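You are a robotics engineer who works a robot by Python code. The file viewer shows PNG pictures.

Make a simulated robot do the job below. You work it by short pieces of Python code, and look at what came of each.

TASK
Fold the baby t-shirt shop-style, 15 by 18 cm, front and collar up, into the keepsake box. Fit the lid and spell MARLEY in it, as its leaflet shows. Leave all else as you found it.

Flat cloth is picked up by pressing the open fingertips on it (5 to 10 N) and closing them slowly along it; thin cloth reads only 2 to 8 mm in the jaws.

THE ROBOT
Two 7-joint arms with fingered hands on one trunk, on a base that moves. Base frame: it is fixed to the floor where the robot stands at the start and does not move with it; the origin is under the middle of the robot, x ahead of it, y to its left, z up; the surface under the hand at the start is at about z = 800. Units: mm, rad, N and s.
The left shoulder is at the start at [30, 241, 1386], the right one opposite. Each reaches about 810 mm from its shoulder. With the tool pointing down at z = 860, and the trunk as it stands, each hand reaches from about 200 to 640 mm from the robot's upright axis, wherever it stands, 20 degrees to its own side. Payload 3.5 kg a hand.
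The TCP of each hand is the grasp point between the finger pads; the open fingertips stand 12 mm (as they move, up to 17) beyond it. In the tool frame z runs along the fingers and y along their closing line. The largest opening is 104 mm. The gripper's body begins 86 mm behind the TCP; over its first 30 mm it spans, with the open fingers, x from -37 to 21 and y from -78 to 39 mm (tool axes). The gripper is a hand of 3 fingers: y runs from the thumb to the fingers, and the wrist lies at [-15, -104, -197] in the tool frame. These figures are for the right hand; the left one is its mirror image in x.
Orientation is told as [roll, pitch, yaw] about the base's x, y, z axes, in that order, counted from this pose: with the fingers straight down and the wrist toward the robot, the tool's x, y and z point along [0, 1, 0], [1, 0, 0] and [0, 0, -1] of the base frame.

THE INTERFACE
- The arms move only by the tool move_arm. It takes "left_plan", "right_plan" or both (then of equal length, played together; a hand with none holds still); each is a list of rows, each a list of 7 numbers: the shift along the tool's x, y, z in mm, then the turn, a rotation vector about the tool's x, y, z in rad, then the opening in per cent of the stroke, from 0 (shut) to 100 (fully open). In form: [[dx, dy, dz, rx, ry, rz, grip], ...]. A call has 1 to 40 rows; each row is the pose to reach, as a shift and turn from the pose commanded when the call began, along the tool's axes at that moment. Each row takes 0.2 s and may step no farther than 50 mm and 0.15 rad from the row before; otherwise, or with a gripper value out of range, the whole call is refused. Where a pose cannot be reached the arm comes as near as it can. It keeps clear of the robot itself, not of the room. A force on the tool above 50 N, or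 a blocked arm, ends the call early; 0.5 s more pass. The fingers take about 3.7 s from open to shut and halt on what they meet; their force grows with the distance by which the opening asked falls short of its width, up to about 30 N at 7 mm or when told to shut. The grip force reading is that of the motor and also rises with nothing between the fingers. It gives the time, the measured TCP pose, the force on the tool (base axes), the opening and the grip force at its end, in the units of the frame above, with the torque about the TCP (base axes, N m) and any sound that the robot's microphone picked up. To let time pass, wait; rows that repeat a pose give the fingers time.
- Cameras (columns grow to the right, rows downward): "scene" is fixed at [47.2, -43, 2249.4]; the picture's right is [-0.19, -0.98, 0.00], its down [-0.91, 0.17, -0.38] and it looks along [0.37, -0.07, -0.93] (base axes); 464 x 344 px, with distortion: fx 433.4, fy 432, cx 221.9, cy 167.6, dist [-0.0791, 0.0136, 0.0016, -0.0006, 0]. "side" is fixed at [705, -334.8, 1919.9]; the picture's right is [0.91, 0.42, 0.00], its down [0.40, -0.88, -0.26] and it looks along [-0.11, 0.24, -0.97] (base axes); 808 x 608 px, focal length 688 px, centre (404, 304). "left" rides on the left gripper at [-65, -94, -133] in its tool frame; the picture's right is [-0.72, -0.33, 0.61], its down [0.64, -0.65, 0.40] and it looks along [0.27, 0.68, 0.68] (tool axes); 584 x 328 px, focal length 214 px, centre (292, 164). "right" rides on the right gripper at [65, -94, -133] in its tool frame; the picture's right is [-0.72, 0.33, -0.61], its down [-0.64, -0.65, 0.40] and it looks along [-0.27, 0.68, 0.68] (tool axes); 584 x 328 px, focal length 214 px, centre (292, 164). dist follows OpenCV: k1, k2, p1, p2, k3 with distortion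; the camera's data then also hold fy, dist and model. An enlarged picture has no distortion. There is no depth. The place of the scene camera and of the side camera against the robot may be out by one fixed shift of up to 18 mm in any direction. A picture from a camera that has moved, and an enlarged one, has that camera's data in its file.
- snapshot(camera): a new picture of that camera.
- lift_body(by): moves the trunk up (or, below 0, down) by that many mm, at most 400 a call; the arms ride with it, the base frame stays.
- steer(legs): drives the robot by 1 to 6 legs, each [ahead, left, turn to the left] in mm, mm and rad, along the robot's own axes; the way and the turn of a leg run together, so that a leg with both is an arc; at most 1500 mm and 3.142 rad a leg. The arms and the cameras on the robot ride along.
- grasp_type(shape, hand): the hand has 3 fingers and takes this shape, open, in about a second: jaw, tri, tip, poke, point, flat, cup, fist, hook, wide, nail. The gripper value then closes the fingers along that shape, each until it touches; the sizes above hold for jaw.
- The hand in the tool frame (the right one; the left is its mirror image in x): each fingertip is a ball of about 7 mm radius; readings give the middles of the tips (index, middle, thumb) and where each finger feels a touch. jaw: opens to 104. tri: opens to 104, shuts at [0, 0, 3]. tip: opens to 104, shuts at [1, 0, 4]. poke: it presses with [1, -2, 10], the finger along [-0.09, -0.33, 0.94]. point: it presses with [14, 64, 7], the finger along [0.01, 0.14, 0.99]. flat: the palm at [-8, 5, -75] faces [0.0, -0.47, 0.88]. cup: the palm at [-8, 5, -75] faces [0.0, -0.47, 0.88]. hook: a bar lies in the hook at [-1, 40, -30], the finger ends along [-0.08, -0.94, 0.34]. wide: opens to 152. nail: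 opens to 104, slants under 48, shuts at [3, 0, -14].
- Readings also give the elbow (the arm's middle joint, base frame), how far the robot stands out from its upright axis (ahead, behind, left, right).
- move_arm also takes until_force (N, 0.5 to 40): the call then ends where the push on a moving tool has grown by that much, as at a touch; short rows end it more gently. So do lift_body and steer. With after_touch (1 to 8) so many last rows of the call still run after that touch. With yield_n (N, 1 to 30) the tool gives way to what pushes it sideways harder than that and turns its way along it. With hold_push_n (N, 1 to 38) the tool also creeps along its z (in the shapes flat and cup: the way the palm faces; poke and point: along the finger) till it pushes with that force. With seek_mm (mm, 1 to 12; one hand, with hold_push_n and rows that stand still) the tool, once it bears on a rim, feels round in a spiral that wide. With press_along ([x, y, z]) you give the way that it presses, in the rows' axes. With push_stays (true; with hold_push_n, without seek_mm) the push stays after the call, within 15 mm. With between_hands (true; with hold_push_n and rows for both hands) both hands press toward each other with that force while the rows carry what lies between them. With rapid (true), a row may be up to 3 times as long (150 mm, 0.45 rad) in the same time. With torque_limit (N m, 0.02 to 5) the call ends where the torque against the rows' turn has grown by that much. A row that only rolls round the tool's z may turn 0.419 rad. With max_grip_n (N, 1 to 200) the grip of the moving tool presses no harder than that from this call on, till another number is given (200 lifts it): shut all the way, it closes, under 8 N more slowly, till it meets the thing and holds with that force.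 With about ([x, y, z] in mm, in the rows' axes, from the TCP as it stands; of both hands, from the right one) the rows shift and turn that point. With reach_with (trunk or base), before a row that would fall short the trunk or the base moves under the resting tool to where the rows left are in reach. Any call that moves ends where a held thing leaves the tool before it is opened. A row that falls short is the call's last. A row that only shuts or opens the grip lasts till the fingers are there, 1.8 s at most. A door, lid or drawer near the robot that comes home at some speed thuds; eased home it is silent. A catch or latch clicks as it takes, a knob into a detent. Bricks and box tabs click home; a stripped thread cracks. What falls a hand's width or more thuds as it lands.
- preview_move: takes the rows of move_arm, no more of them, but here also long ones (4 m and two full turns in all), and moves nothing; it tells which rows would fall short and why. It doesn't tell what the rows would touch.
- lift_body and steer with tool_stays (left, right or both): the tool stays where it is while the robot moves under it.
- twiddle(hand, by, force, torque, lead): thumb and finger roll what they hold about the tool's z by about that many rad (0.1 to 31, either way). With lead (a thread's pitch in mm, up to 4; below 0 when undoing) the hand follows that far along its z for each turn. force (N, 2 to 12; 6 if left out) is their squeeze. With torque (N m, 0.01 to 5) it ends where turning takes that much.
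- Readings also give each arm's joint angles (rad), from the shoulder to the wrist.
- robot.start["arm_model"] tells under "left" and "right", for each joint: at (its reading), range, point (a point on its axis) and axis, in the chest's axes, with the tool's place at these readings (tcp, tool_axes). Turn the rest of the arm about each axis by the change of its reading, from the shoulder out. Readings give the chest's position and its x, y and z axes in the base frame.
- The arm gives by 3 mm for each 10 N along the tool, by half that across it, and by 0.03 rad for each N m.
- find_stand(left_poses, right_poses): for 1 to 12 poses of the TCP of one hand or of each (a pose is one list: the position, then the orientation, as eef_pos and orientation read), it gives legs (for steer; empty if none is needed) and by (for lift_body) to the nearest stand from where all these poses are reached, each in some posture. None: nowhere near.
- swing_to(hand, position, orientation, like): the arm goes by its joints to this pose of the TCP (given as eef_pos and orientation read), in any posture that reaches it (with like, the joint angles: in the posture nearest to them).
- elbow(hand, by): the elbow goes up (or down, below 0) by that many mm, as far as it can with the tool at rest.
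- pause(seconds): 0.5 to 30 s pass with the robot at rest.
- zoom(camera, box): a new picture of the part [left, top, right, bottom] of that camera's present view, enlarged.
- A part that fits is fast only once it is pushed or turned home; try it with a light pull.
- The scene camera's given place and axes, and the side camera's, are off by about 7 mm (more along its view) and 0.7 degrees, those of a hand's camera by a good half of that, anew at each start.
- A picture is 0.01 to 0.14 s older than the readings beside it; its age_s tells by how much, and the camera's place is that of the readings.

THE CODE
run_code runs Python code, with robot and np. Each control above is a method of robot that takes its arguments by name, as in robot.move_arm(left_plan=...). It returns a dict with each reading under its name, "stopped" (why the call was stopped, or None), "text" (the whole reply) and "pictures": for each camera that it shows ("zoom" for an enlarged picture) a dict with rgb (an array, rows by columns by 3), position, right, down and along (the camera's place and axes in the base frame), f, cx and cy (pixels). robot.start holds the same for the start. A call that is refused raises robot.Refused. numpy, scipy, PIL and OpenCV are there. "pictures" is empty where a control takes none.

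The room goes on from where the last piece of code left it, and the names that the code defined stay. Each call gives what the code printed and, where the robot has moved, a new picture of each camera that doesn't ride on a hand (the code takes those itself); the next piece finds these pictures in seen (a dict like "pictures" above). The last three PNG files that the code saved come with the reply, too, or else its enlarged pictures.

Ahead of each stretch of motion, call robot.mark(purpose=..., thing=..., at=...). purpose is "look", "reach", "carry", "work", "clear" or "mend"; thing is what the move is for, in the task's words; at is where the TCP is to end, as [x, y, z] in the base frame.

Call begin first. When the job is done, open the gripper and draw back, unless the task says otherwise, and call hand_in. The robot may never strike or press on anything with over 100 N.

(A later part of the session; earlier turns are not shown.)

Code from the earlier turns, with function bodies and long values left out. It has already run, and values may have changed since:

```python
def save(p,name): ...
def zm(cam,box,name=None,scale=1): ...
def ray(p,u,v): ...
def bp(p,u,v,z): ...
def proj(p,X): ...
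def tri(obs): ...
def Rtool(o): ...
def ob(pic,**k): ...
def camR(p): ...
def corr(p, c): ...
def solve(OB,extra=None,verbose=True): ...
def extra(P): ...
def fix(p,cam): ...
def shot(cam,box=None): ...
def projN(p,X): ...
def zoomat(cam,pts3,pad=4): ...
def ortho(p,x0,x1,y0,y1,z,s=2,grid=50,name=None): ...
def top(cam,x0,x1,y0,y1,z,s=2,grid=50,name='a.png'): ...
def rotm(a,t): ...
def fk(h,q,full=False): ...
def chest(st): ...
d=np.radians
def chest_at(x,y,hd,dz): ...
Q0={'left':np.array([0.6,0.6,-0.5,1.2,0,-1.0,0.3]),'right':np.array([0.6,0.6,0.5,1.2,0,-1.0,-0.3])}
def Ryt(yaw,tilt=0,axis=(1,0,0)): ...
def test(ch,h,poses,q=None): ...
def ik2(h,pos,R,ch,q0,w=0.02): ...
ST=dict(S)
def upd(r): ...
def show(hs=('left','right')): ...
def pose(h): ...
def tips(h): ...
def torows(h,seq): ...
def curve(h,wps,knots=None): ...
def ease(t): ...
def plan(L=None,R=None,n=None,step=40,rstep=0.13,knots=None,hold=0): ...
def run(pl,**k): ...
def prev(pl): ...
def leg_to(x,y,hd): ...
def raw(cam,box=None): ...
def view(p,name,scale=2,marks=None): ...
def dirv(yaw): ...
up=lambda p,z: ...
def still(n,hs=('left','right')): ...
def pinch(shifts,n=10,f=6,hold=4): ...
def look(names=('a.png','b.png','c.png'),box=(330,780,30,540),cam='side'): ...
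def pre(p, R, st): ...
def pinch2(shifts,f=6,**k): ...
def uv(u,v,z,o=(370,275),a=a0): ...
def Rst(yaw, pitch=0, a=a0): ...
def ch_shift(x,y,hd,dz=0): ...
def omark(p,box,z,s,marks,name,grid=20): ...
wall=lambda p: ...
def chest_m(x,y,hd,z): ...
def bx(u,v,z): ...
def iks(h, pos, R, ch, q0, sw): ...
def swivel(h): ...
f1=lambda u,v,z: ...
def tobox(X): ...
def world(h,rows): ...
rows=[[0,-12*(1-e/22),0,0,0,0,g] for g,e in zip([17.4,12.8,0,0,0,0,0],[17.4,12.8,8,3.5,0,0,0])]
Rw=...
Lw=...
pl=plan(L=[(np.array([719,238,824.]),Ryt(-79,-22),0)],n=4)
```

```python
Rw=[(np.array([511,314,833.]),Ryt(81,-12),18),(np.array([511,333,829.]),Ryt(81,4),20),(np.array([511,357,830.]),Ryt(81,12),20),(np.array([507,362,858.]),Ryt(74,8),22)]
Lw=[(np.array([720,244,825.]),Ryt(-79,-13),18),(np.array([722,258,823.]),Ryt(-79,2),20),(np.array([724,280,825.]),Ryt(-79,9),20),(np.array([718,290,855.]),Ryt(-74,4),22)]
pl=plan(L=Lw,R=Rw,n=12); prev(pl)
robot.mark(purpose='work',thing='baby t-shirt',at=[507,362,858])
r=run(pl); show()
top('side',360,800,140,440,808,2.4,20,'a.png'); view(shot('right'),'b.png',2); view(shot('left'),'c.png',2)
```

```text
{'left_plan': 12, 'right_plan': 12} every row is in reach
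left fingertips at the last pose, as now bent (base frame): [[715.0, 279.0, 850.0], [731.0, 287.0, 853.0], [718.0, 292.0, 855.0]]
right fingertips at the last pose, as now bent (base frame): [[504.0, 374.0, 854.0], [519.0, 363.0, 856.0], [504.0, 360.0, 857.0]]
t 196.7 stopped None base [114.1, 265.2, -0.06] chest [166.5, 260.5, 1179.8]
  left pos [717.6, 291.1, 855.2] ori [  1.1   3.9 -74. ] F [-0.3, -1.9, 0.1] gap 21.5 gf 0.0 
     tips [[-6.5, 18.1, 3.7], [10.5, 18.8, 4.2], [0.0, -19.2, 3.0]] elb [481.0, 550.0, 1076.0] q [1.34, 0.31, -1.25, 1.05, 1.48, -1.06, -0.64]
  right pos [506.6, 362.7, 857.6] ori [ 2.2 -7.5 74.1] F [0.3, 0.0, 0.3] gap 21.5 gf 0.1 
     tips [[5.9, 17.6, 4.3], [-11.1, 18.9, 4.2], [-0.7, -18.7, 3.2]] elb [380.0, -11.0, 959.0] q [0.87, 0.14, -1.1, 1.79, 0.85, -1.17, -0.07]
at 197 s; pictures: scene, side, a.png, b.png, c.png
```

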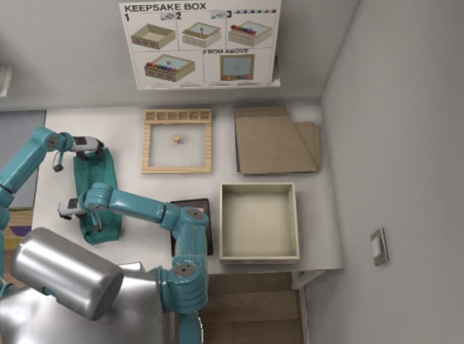

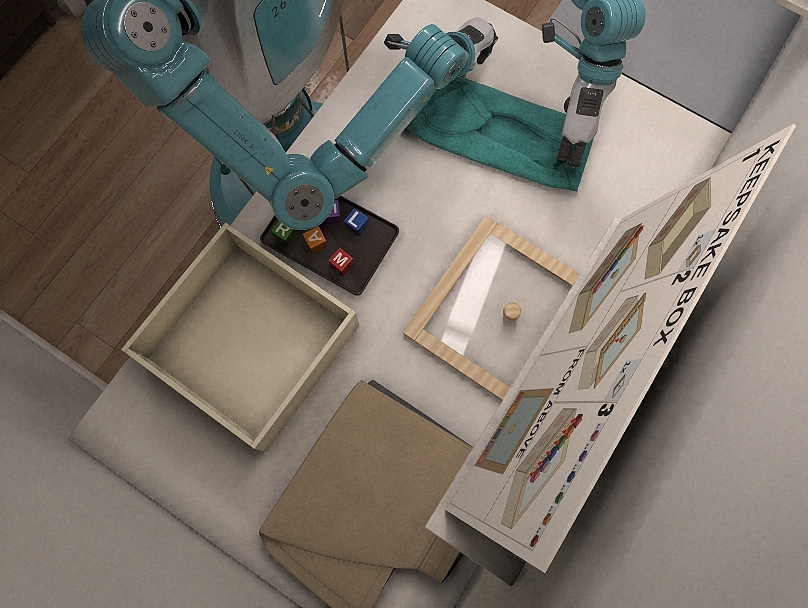

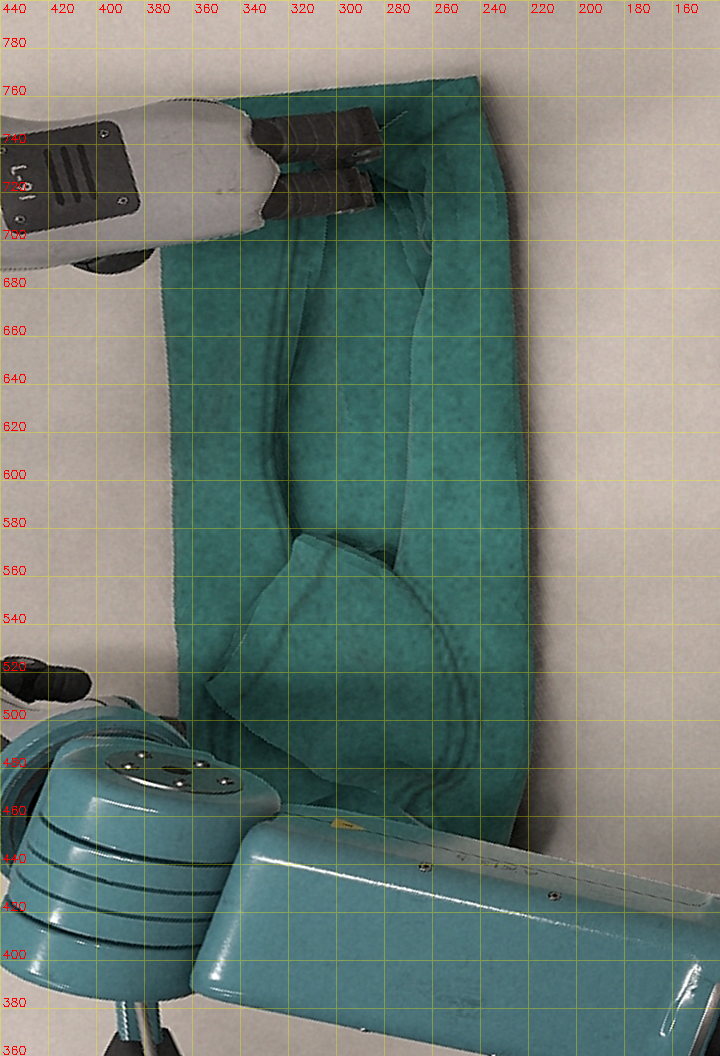

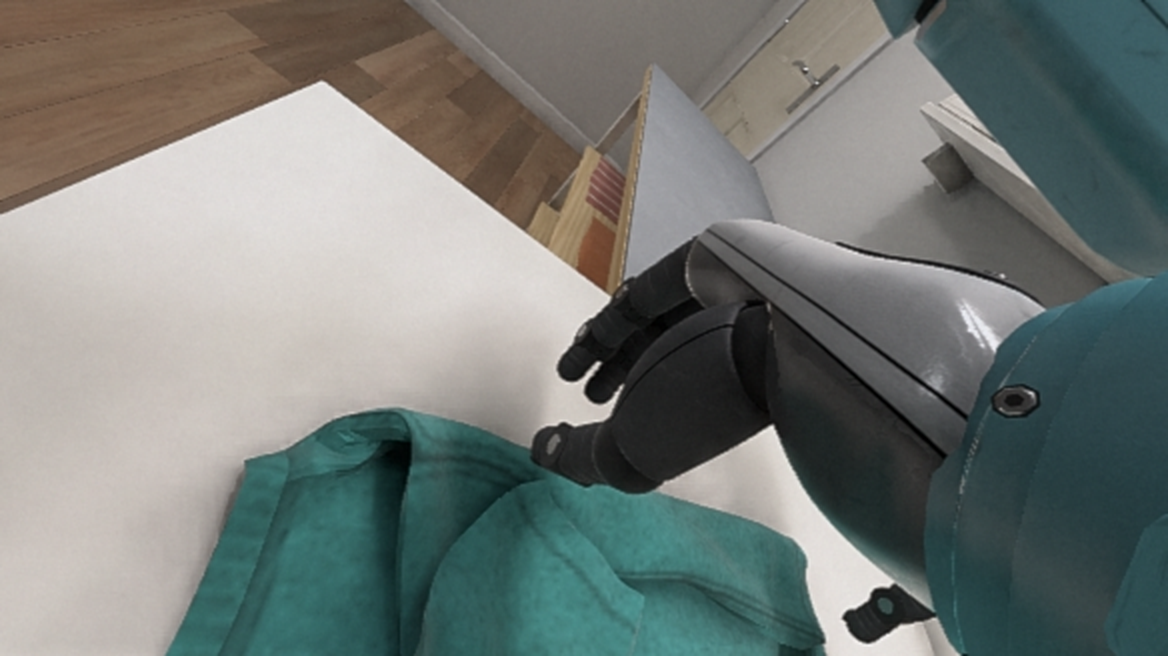

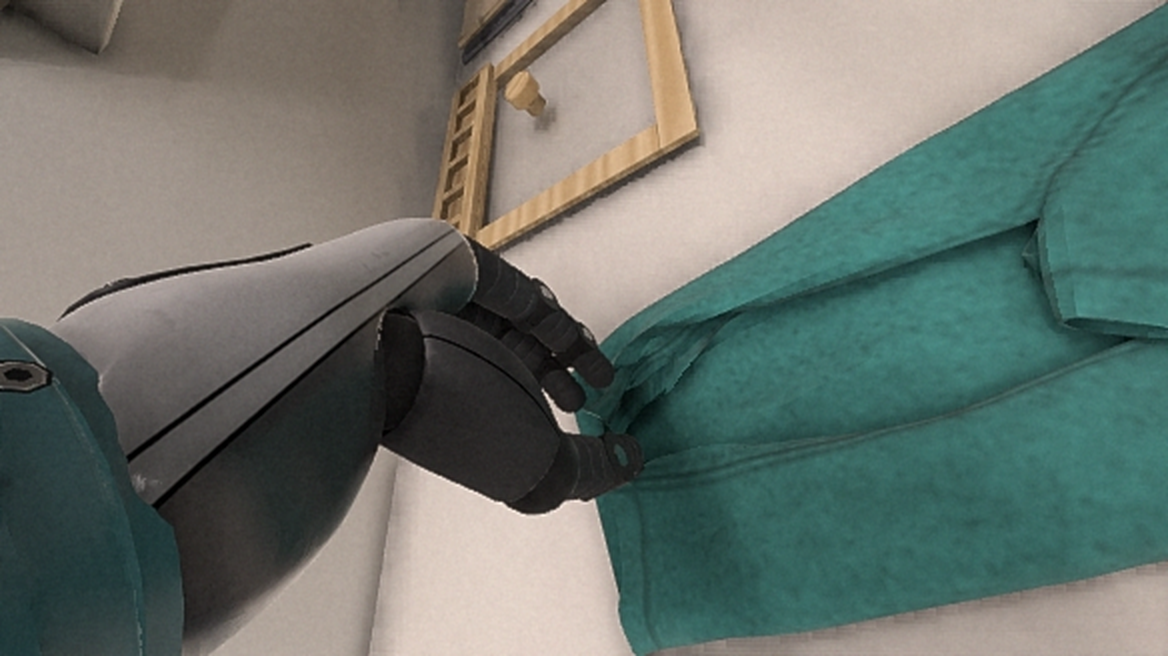

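```python
aS=2.0; oS=(412,290)
def U(u,v,z): return uv(u,v,z,oS,aS)
for st in [(114,265,-0.06,1180),(90,280,d(2),1180),(90,280,d(2),1210),(90,280,d(2),1237)]:
    print(st); ch=chest_m(*st)
    for h,s in(('left',1),('right',-1)):
        test(ch,h,[(U(36,54*s,815),Rst(-29*s,0,aS)),(U(170,54*s,950),Rst(-29*s,8,aS)),(U(310,54*s,835),Rst(-29*s,18,aS)),(U(360,54*s,826),Rst(-29*s,0,aS))])
```

```text
(114, 265, -0.06, 1180)
left [446.1 345.2 815. ] err 0 0.00 margin 0.05 q [0.17, 0.53, -0.78, 2.46, 0.07, -1.51, 0.57] elb [236. 634. 907.] wr [ 360.  406. 1012.]
left [580.  349.9 950. ] err 0 0.00 margin 0.39 q [1.1, 0.64, -0.9, 2.12, 0.92, -1.61, 0.77] elb [ 428.  649. 1043.] wr [ 522.  412. 1157.]
left [719.9 354.8 835. ] err 0 0.00 margin 0.72 q [1.16, 0.34, -0.94, 1.13, 0.99, -1.29, 0.21] elb [ 461.  565. 1036.] wr [ 699.  418. 1049.]
left [769.9 356.5 826. ] err 0 0.00 margin 0.77 q [1.1, 0.37, -0.96, 1.18, 0.77, -1.01, 0.23] elb [ 451.  572. 1022.] wr [ 684.  417. 1023.]
right [449.9 237.3 815. ] err 0 0.00 margin 0.24 q [0.13, 0.1, -0.75, 2.27, -0.04, -1.55, 0.16] elb [187.   8. 875.] wr [ 368.  171. 1012.]
right [583.8 242.  950. ] err 0 0.00 margin 0.40 q [1.18, 0.28, -1.0, 1.87, 0.84, -1.61, 0.67] elb [ 429.  -56. 1037.] wr [ 530.  176. 1157.]
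right [723.7 246.9 835. ] err 0 0.00 margin 0.32 q [1.45, -0.08, -1.48, 0.55, 1.47, -1.03, 0.04] elb [ 463.   56. 1101.] wr [ 707.  182. 1049.]
right [773.7 248.6 826. ] err 0 0.00 margin 0.38 q [1.42, -0.02, -1.56, 0.68, 1.26, -0.71, 0.18] elb [ 461.   38. 1090.] wr [ 692.  182. 1023.]
(90, 280, np.float64(0.03490658503988659), 1180)
left [446.1 345.2 815. ] err 0 0.00 margin 0.21 q [0.34, 0.4, -0.86, 2.31, 0.13, -1.52, 0.51] elb [224. 623. 900.] wr [ 360.  406. 1012.]
left [580.  349.9 950. ] err 0 0.00 margin 0.40 q [1.14, 0.41, -0.92, 1.9, 0.86, -1.61, 0.64] elb [ 399.  632. 1036.] wr [ 522.  412. 1157.]
left [719.9 354.8 835. ] err 0 0.00 margin 0.41 q [1.3, 0.01, -0.9, 0.62, 0.96, -1.2, -0.03] elb [ 437.  514. 1070.] wr [ 699.  418. 1049.]
left [769.9 356.5 826. ] err 0 0.00 margin 0.46 q [1.22, 0.06, -0.93, 0.74, 0.8, -0.91, 0.01] elb [ 428.  528. 1048.] wr [ 684.  417. 1023.]
right [449.9 237.3 815. ] err 0 0.00 margin 0.20 q [0.08, 0.12, -0.58, 2.31, 0.0, -1.54, 0.1] elb [176.  21. 875.] wr [ 368.  171. 1012.]
right [583.8 242.  950. ] err 0 0.00 margin 0.40 q [1.14, 0.42, -0.91, 1.9, 0.86, -1.61, 0.63] elb [ 421.  -51. 1035.] wr [ 530.  176. 1157.]
right [723.7 246.9 835. ] err 0 0.00 margin 0.42 q [1.29, 0.02, -0.89, 0.63, 0.96, -1.21, -0.03] elb [ 452.   68. 1069.] wr [ 707.  182. 1049.]
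right [773.7 248.6 826. ] err 0 0.00 margin 0.47 q [1.22, 0.07, -0.93, 0.74, 0.8, -0.91, 0.01] elb [ 444.   54. 1047.] wr [ 692.  182. 1023.]
(90, 280, np.float64(0.03490658503988659), 1210)
left [446.1 345.2 815. ] err 0 0.00 margin 0.30 q [0.3, 0.42, -0.87, 2.22, 0.11, -1.4, 0.51] elb [210. 628. 930.] wr [ 360.  406. 1012.]
left [580.  349.9 950. ] err 0 0.00 margin 0.40 q [0.99, 0.36, -0.84, 1.86, 0.74, -1.61, 0.54] elb [ 377.  616. 1033.] wr [ 522.  412. 1157.]
left [719.9 354.8 835. ] err 0 0.00 margin 0.25 q [1.39, -0.08, -1.38, 0.29, 1.49, -0.99, -0.17] elb [ 435.  480. 1122.] wr [ 698.  418. 1049.]
left [769.9 356.5 826. ] err 0 0.00 margin 0.42 q [1.34, 0.02, -1.45, 0.49, 1.31, -0.66, -0.03] elb [ 432.  510. 1104.] wr [ 684.  417. 1023.]
right [449.9 237.3 815. ] err 0 0.00 margin 0.29 q [0.08, 0.21, -0.63, 2.22, 0.03, -1.42, 0.19] elb [175.  -3. 908.] wr [ 368.  171. 1012.]
right [583.8 242.  950. ] err 0 0.00 margin 0.40 q [0.99, 0.36, -0.83, 1.86, 0.74, -1.61, 0.53] elb [ 399.  -37. 1032.] wr [ 530.  176. 1157.]
right [723.7 246.9 835. ] err 0 0.00 margin 0.27 q [1.39, -0.07, -1.35, 0.31, 1.46, -1.0, -0.16] elb [ 449.  100. 1121.] wr [ 706.  182. 1049.]
right [773.7 248.6 826. ] err 0 0.00 margin 0.43 q [1.33, 0.03, -1.42, 0.51, 1.29, -0.67, -0.03] elb [ 447.   72. 1102.] wr [ 692.  182. 1023.]
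(90, 280, np.float64(0.03490658503988659), 1237)
left [446.1 345.2 815. ] err 0 0.00 margin 0.38 q [0.27, 0.42, -0.88, 2.13, 0.09, -1.3, 0.51] elb [199. 628. 956.] wr [ 360.  406. 1012.]
left [580.  349.9 950. ] err 0 0.00 margin 0.40 q [0.85, 0.29, -0.74, 1.81, 0.63, -1.61, 0.42] elb [ 354.  596. 1031.] wr [ 522.  412. 1157.]
left [719.9 354.8 835. ] err 7 0.03 margin 0.17 q [1.33, -0.12, -1.26, 0.21, 1.38, -0.92, -0.23] elb [ 424.  470. 1138.] wr [ 685.  420. 1050.]
left [769.9 356.5 826. ] err 5 0.02 margin 0.17 q [1.28, -0.12, -1.33, 0.21, 1.38, -0.59, -0.28] elb [ 419.  470. 1124.] wr [ 675.  418. 1023.]
right [449.9 237.3 815. ] err 0 0.00 margin 0.38 q [-0.0, 0.13, -0.55, 2.13, 0.01, -1.32, 0.07] elb [148.  17. 933.] wr [ 368.  171. 1012.]
right [583.8 242.  950. ] err 0 0.00 margin 0.40 q [0.85, 0.29, -0.73, 1.82, 0.63, -1.61, 0.41] elb [ 374.  -18. 1030.] wr [ 530.  176. 1157.]
right [723.7 246.9 835. ] err 6 0.03 margin 0.17 q [1.32, -0.11, -1.24, 0.21, 1.37, -0.93, -0.24] elb [ 437.  113. 1138.] wr [ 694.  180. 1050.]
right [773.7 248.6 826. ] err 5 0.02 margin 0.17 q [1.28, -0.11, -1.32, 0.21, 1.38, -0.59, -0.29] elb [ 432.  113. 1124.] wr [ 684.  181. 1023.]
at 197 s; pictures: none, as the robot has not moved
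```

```python
st=(88,278,d(2))
pLt,RLt=pre(U(38,55,862),Rst(-29,0,aS),st); pRt,RRt=pre(U(38,-55,862),Rst(29,0,aS),st)
print(pLt,pRt)
Lw=[(np.array([630,345,878.]),Ryt(-56),25),(pLt,RLt,27)]
Rw=[(np.array([484,235,872.]),Ryt(46),25),(pRt,RRt,27)]
pl=plan(L=Lw,R=Rw,n=10); prev(pl)
print([round(float(np.linalg.norm(a-b))) for a,b in zip(world('left',pl['left_plan']),world('right',pl['right_plan']))])
```

```text
[479.  299.1 862. ] [472.4 189.3 862. ]
{'left_plan': 10, 'right_plan': 10} every row is in reach
left fingertips at the last pose, as now bent (base frame): [[492.0, 285.0, 858.0], [502.0, 298.0, 858.0], [464.0, 310.0, 859.0]]
right fingertips at the last pose, as now bent (base frame): [[486.0, 202.0, 858.0], [494.0, 187.0, 858.0], [455.0, 181.0, 860.0]]
[208, 189, 173, 162, 152, 144, 136, 126, 117, 110]
at 197 s; pictures: scene, side
```

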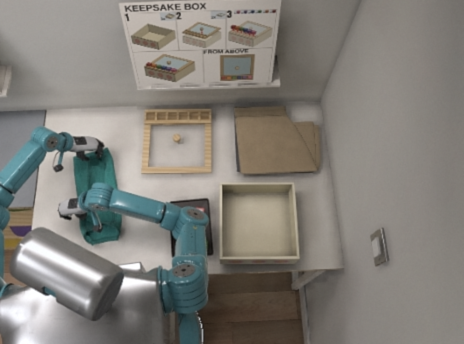

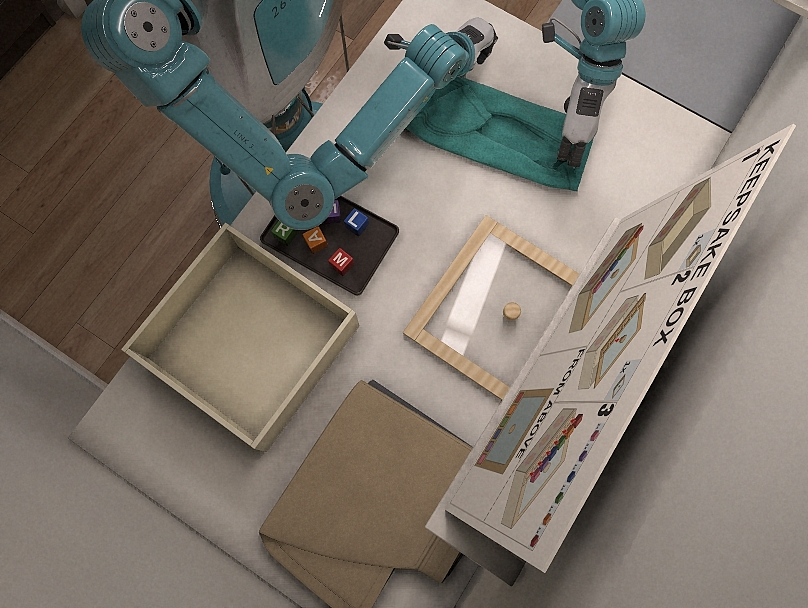

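```python
robot.mark(purpose='reach',thing='baby t-shirt',at=[float(v) for v in U(38,55,862)])
r=upd(robot.steer(legs=[leg_to(*st)])); show()
pL,_=pose('left'); pR,_=pose('right')
Lw=[((pL+U(38,55,862))/2+[10,30,18],Ryt(-48),25),(U(38,55,862),Rst(-29,0,aS),27)]
Rw=[((pR+U(38,-55,862))/2+[0,-30,12],Ryt(52),25),(U(38,-55,862),Rst(29,0,aS),27)]
pl=plan(L=Lw,R=Rw,n=10); prev(pl)
print([round(float(np.linalg.norm(a-b))) for a,b in zip(world('left',pl['left_plan']),world('right',pl['right_plan']))])
ch=chest_m(*ST['robot x, y, heading'],1180)
q=np.array(ST['right_joints'] if 'right_joints' in ST else Q0['right'])
print([k for k in ST.keys()])
```

```text
t 198.1 stopped None base [83.6, 275.9, 0.04] chest [139.9, 278.4, 1179.9]
  left pos [685.7, 362.0, 855.7] ori [  1.1   3.8 -68.5] F [-0.2, -1.1, 0.7] gap 21.5 gf 0.0 
     tips [[-6.5, 18.1, 3.7], [10.5, 18.8, 4.2], [0.0, -19.2, 3.0]] elb [426.0, 597.0, 1076.0] q [1.34, 0.31, -1.25, 1.05, 1.48, -1.06, -0.64]
  right pos [469.2, 412.4, 858.2] ori [ 2.2 -7.5 79.7] F [-0.2, 0.2, 0.3] gap 21.5 gf 0.0 
     tips [[5.9, 17.6, 4.3], [-11.1, 18.9, 4.2], [-0.7, -18.7, 3.2]] elb [380.0, 28.0, 959.0] q [0.87, 0.15, -1.1, 1.79, 0.85, -1.16, -0.08]
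{'left_plan': 10, 'right_plan': 10} every row is in reach
left fingertips at the last pose, as now bent (base frame): [[462.0, 332.0, 858.0], [471.0, 347.0, 858.0], [432.0, 355.0, 859.0]]
right fingertips at the last pose, as now bent (base frame): [[465.0, 251.0, 858.0], [474.0, 236.0, 858.0], [436.0, 226.0, 859.0]]
[208, 187, 164, 144, 129, 120, 115, 113, 111, 110]
['stopped', 'text', 'clock', 'left_eef_pos', 'left_orientation', 'left_contact_force', 'left_wrist_torque', 'left_finger_gap', 'left_grasp_force', 'left_shape', 'left_fingertips', 'left_joint angles', 'left_elbow', 'right_eef_pos', 'right_orientation', 'right_contact_force', 'right_wrist_torque', 'right_finger_gap', 'right_grasp_force', 'right_shape', 'right_fingertips', 'right_joint angles', 'right_elbow', 'trunk travel left (down, up)', 'robot x, y, heading', 'stands out', 'chest position', 'chest axes', 'pictures', 'arm_model', "left joints allow a turn about the tool's z of", "right joints allow a turn about the tool's z of", 'left_mean force', 'right_mean force', 'right_touch', 'left_touch', 'stopped in row 4 (right hand)']
at 198 s; pictures: scene, side
```

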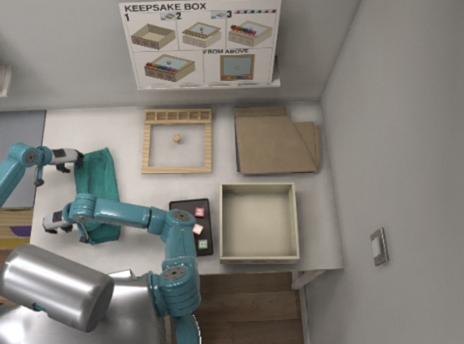

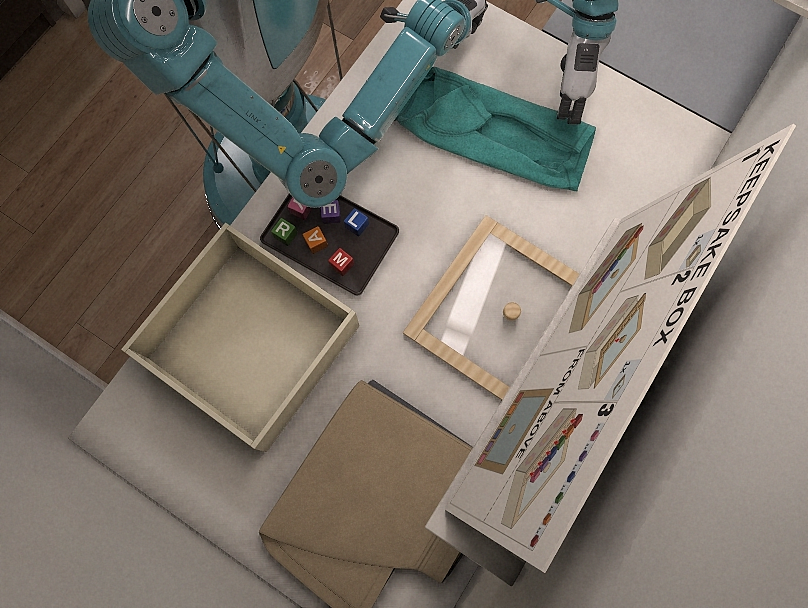

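```python
top('side',560,800,180,420,808,4,20,'c.png')
Lw=[((pL+U(38,55,862))/2+[15,42,18],Ryt(-46),25),(U(38,55,862),Rst(-29,0,aS),27)]
Rw=[((pR+U(38,-55,862))/2+[0,-45,12],Ryt(48),25),(U(38,-55,862),Rst(29,0,aS),27)]
pl=plan(L=Lw,R=Rw,n=10)
print([round(float(np.linalg.norm(a-b))) for a,b in zip(world('left',pl['left_plan']),world('right',pl['right_plan']))])
r=run(pl); show()
pr=shot('right'); pl_=shot('left')
omark(pl_,(380,560,190,400),812,4,list(tips('left'))+list(tips('right')),'a.png')
omark(pr,(380,560,190,400),812,4,list(tips('left'))+list(tips('right')),'b.png')
```

```text
[207, 186, 165, 149, 137, 130, 124, 119, 114, 110]
t 200.5 stopped stopped in row 10 (right hand): the arm was blocked (forearm on something outside); the commanded pose is now the measured one base [83.5, 276.0, 0.04] chest [140.7, 278.3, 1179.4]
  left pos [478.6, 366.3, 868.9] ori [  0.   -0.1 -30.9] F [0.3, -1.8, 0.4] gap 27.0 gf 0.0 
     tips [[-6.3, 21.3, 3.6], [11.4, 20.1, 4.0], [0.6, -22.0, 2.4]] elb [340.1, 705.0, 1029.0] q [1.04, 0.72, -1.31, 2.33, 0.55, -1.35, 0.92]
  right pos [455.7, 250.8, 867.0] ori [ 0.1  0.  37.3] F [0.0, -0.1, 1.0] gap 25.5 gf 0.1 
     tips [[6.4, 20.8, 4.1], [-11.1, 21.5, 3.6], [0.2, -21.9, 3.3]] elb [322.0, -67.0, 937.0] q [0.65, 0.46, -0.98, 2.36, 0.37, -1.61, 0.63]
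at 200 s; pictures: scene, side, c.png, a.png, b.png
```

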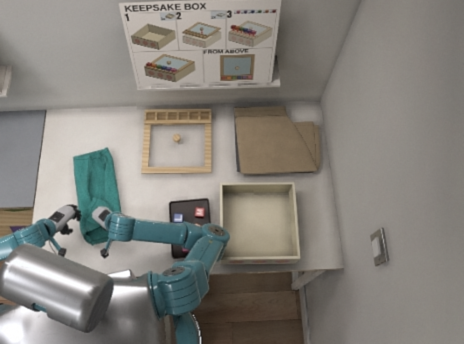

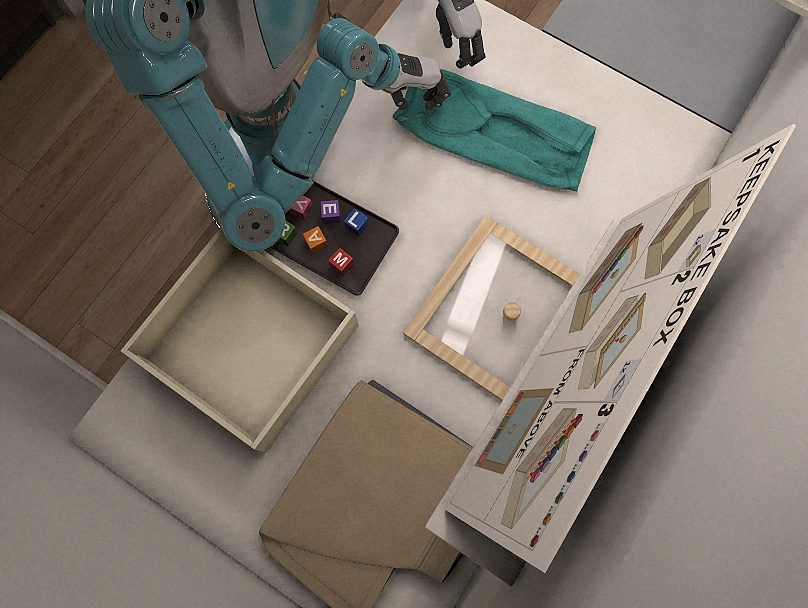

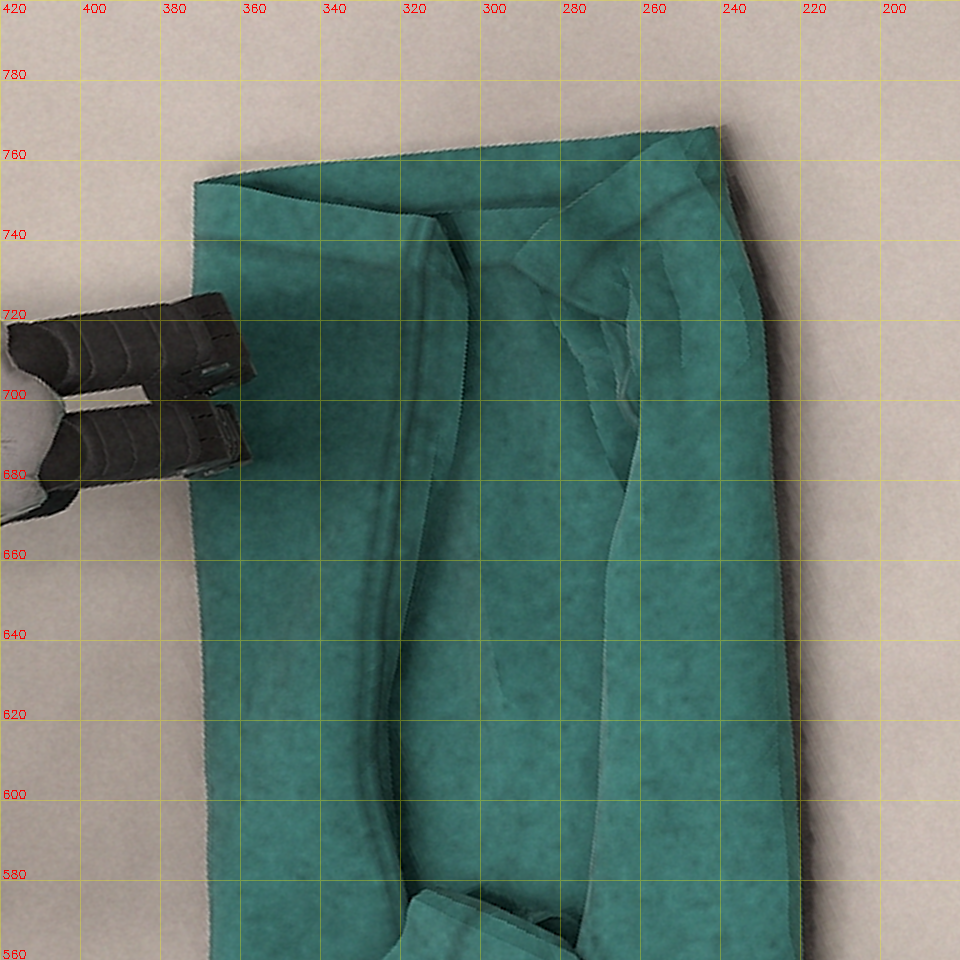

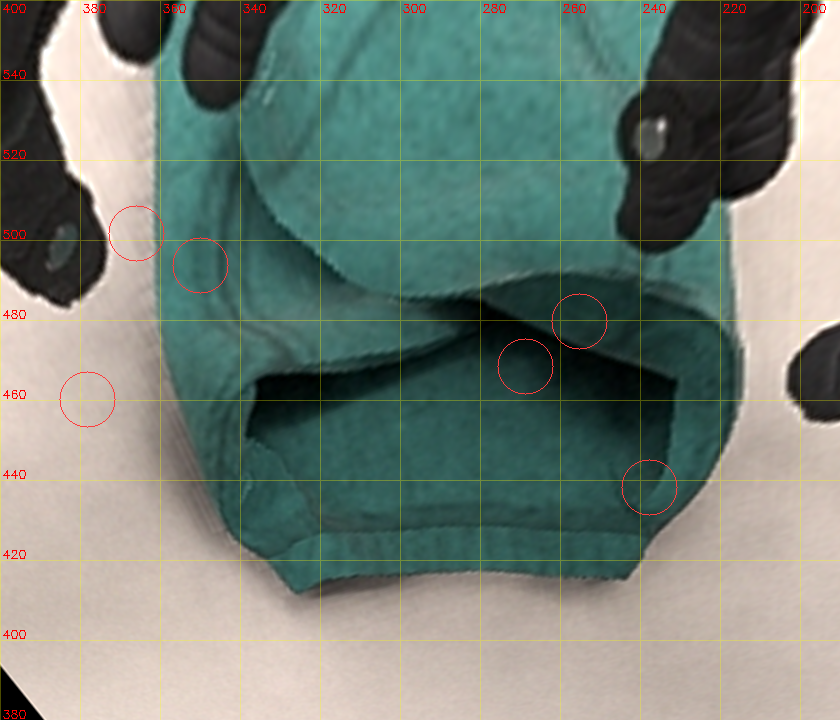

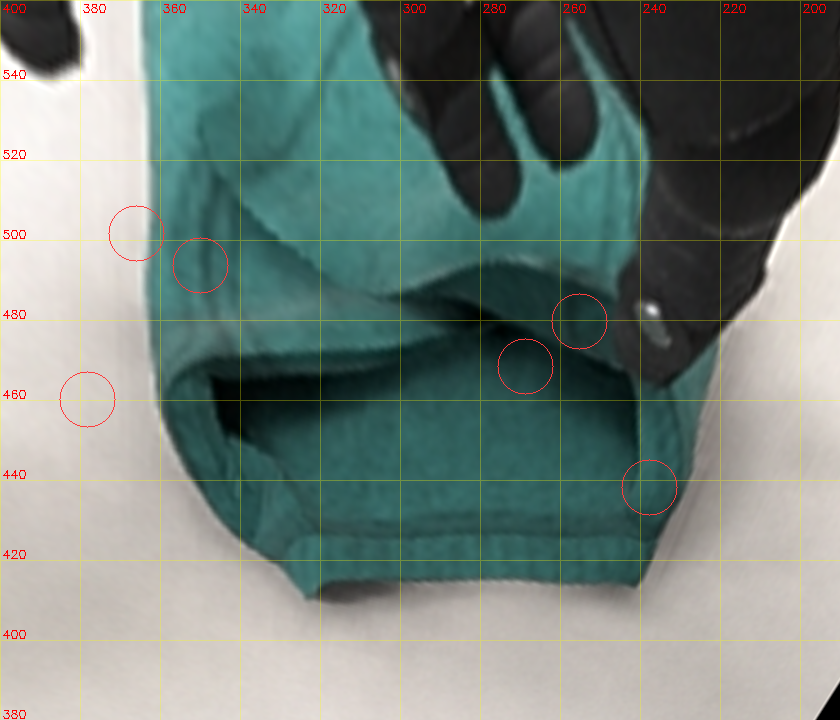

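```python
robot.mark(purpose='mend',thing='baby t-shirt',at=[float(v) for v in pose('right')[0]])
r=upd(robot.elbow(hand='right',by=85)); show()
p=zoomat('side',[bx(u,v,889.6) for u in(-135,135) for v in(-135,135)])
marks=[bx(u,v,889.6) for u in(-127,127) for v in(-124.5,124.5)]
omark(p,(220,540,-390,-70),889.6,3,marks,'a.png')
pr=shot('right'); pl_=shot('left'); view(pr,'b.png',2); view(pl_,'c.png',2)
```

```text
t 201.6 stopped None base [83.5, 275.9, 0.04] chest [140.5, 278.3, 1179.6]
  left pos [479.0, 366.4, 869.1] ori [  0.1  -0.2 -31. ] F [0.3, -2.1, 0.2] gap 27.0 gf 0.2 
     tips [[-6.3, 21.3, 3.6], [11.4, 20.1, 4.0], [0.6, -22.0, 2.4]] elb [340.1, 705.0, 1029.0] q [1.04, 0.72, -1.31, 2.33, 0.55, -1.35, 0.92]
  right pos [455.7, 250.8, 867.2] ori [ 0.  -0.1 37.3] F [0.0, 0.2, 0.5] gap 25.5 gf 0.1 
     tips [[6.4, 20.8, 4.1], [-11.1, 21.5, 3.6], [0.2, -21.9, 3.3]] elb [393.0, -102.0, 1027.0] q [1.1, 0.61, -1.43, 2.36, 0.49, -1.42, 1.04]
at 202 s; pictures: scene, side, a.png, b.png, c.png
```

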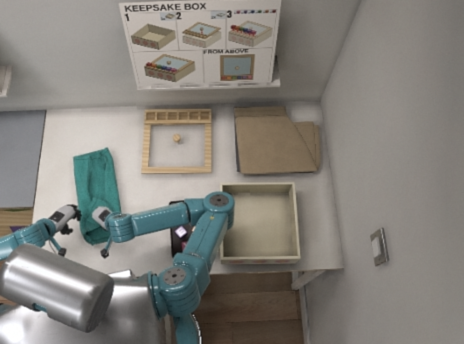

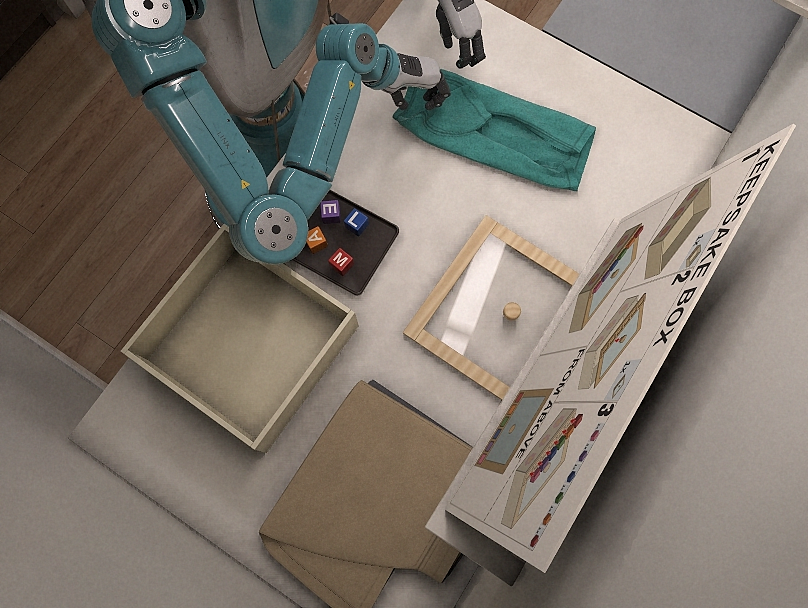

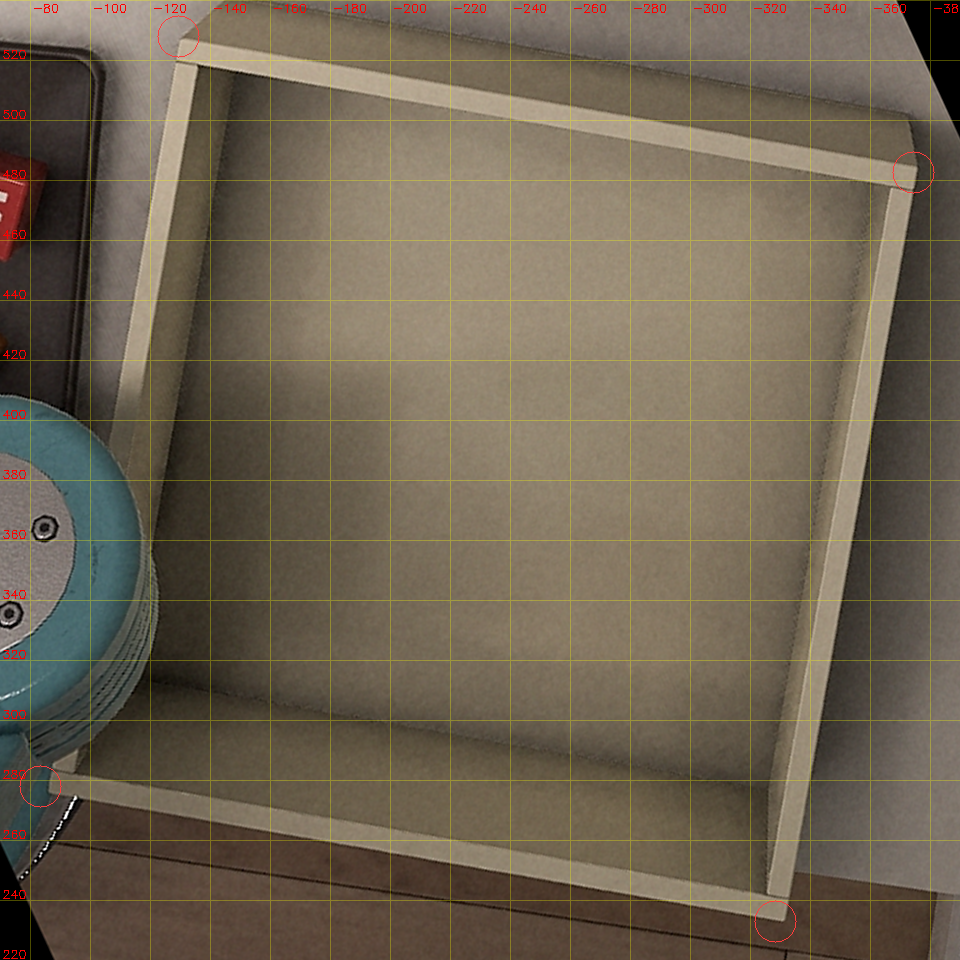

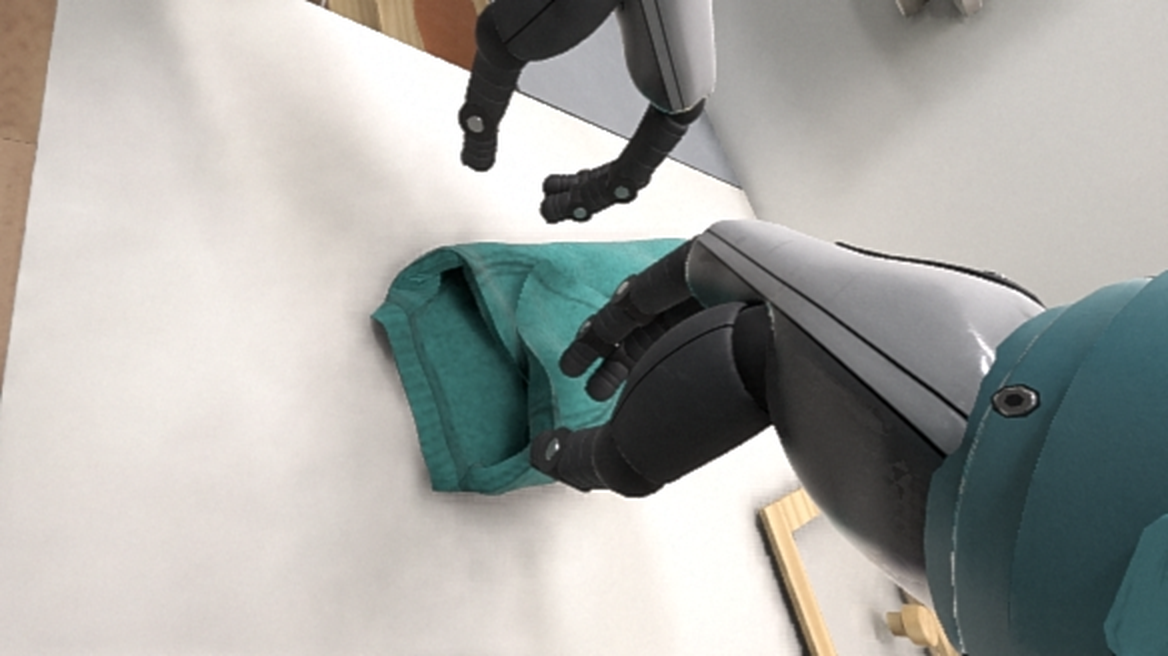

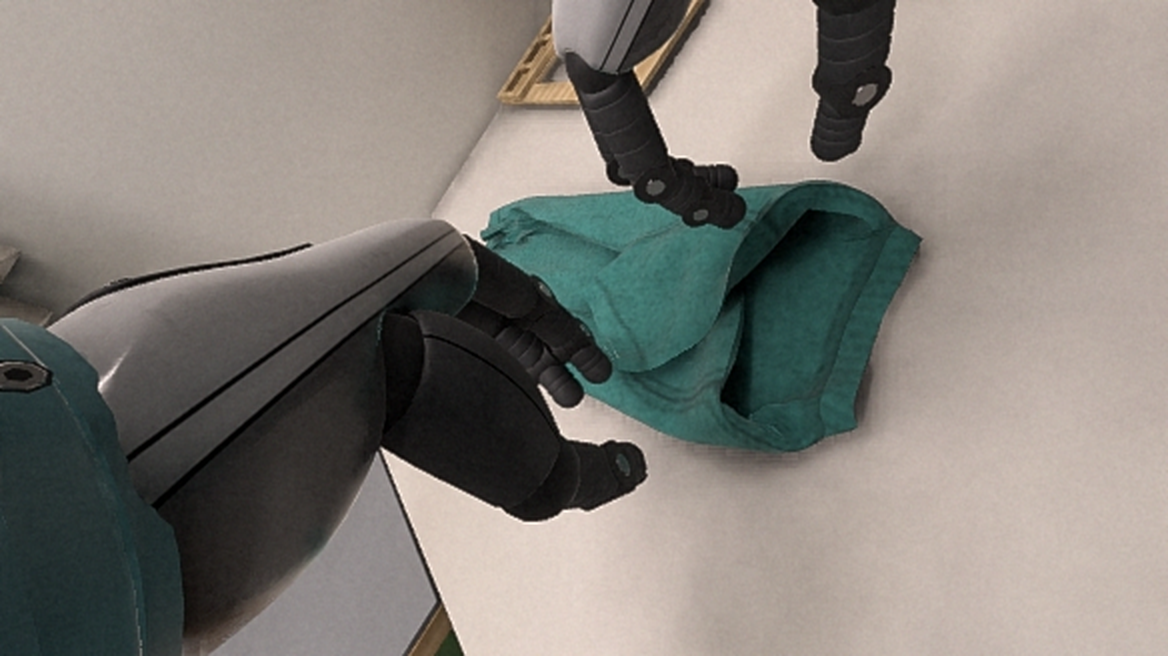

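```python
aS=2.7
tL=np.array([451,342,826.]); tR=np.array([453,238,826.])
robot.mark(purpose='reach',thing='baby t-shirt',at=[451,342,815])
pl=plan(L=[(tL+[2,2,22],Rst(-29,0,aS),27),(tL+[0,0,-6],Rst(-29,0,aS),27)],R=[(tR+[0,0,22],Rst(29,0,aS),27),(tR+[0,0,-6],Rst(29,0,aS),27)],n=5); prev(pl)
r=run(pl); show()
if not r['stopped']:
    r=run(still(4),hold_push_n=7); show()
    pr=shot('right'); pl_=shot('left'); view(pr,'b.png',2); view(pl_,'c.png',2)
    top('side',380,800,180,420,808,2.4,20,'a.png')
```

```text
{'left_plan': 5, 'right_plan': 5} every row is in reach
left fingertips at the last pose, as now bent (base frame): [[467.0, 327.0, 816.0], [474.0, 343.0, 816.0], [431.0, 352.0, 817.0]]
right fingertips at the last pose, as now bent (base frame): [[468.0, 254.0, 816.0], [477.0, 240.0, 816.0], [435.0, 227.0, 817.0]]
t 203.1 stopped None base [83.5, 275.9, 0.04] chest [140.7, 278.2, 1179.0]
  left pos [450.8, 342.2, 820.0] ori [ -0.1   0.2 -26.4] F [-0.7, -1.7, 0.7] gap 27.0 gf 0.0 
     tips [[-6.3, 21.3, 3.6], [11.4, 20.1, 4.0], [0.6, -22.0, 2.4]] elb [331.0, 679.0, 992.0] q [0.92, 0.62, -1.42, 2.3, 0.31, -1.41, 1.07]
  right pos [453.0, 237.9, 820.0] ori [ 0.1  0.  31.9] F [-0.1, -0.2, 1.3] gap 25.5 gf 0.0 
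     tips [[6.4, 20.8, 4.1], [-10.8, 19.6, 3.9], [0.2, -21.9, 3.3]] elb [369.0, -110.0, 1002.0] q [0.98, 0.64, -1.48, 2.31, 0.32, -1.38, 1.1]
t 204.3 stopped None base [83.5, 275.9, 0.04] chest [140.2, 278.1, 1179.1]
  left pos [451.1, 341.8, 814.8] ori [ -0.1  -0.2 -26.4] F [0.2, -1.2, 6.9] gap 27.5 gf 0.0 
     tips [[-6.4, 20.3, 4.7], [11.3, 19.8, 2.2], [0.6, -22.0, 2.4]] elb [329.0, 679.0, 990.0] q [0.92, 0.62, -1.43, 2.29, 0.29, -1.39, 1.07]
  right pos [453.7, 238.3, 815.1] ori [ 0.1 -0.3 31.5] F [0.2, -0.7, 5.7] gap 26.5 gf 0.1 
     tips [[6.4, 20.8, 4.1], [-11.2, 21.2, 3.3], [0.2, -21.9, 3.3]] elb [367.0, -110.0, 999.0] q [0.96, 0.64, -1.48, 2.29, 0.3, -1.37, 1.11]
at 205 s; pictures: scene, side, b.png, c.png, a.png
```

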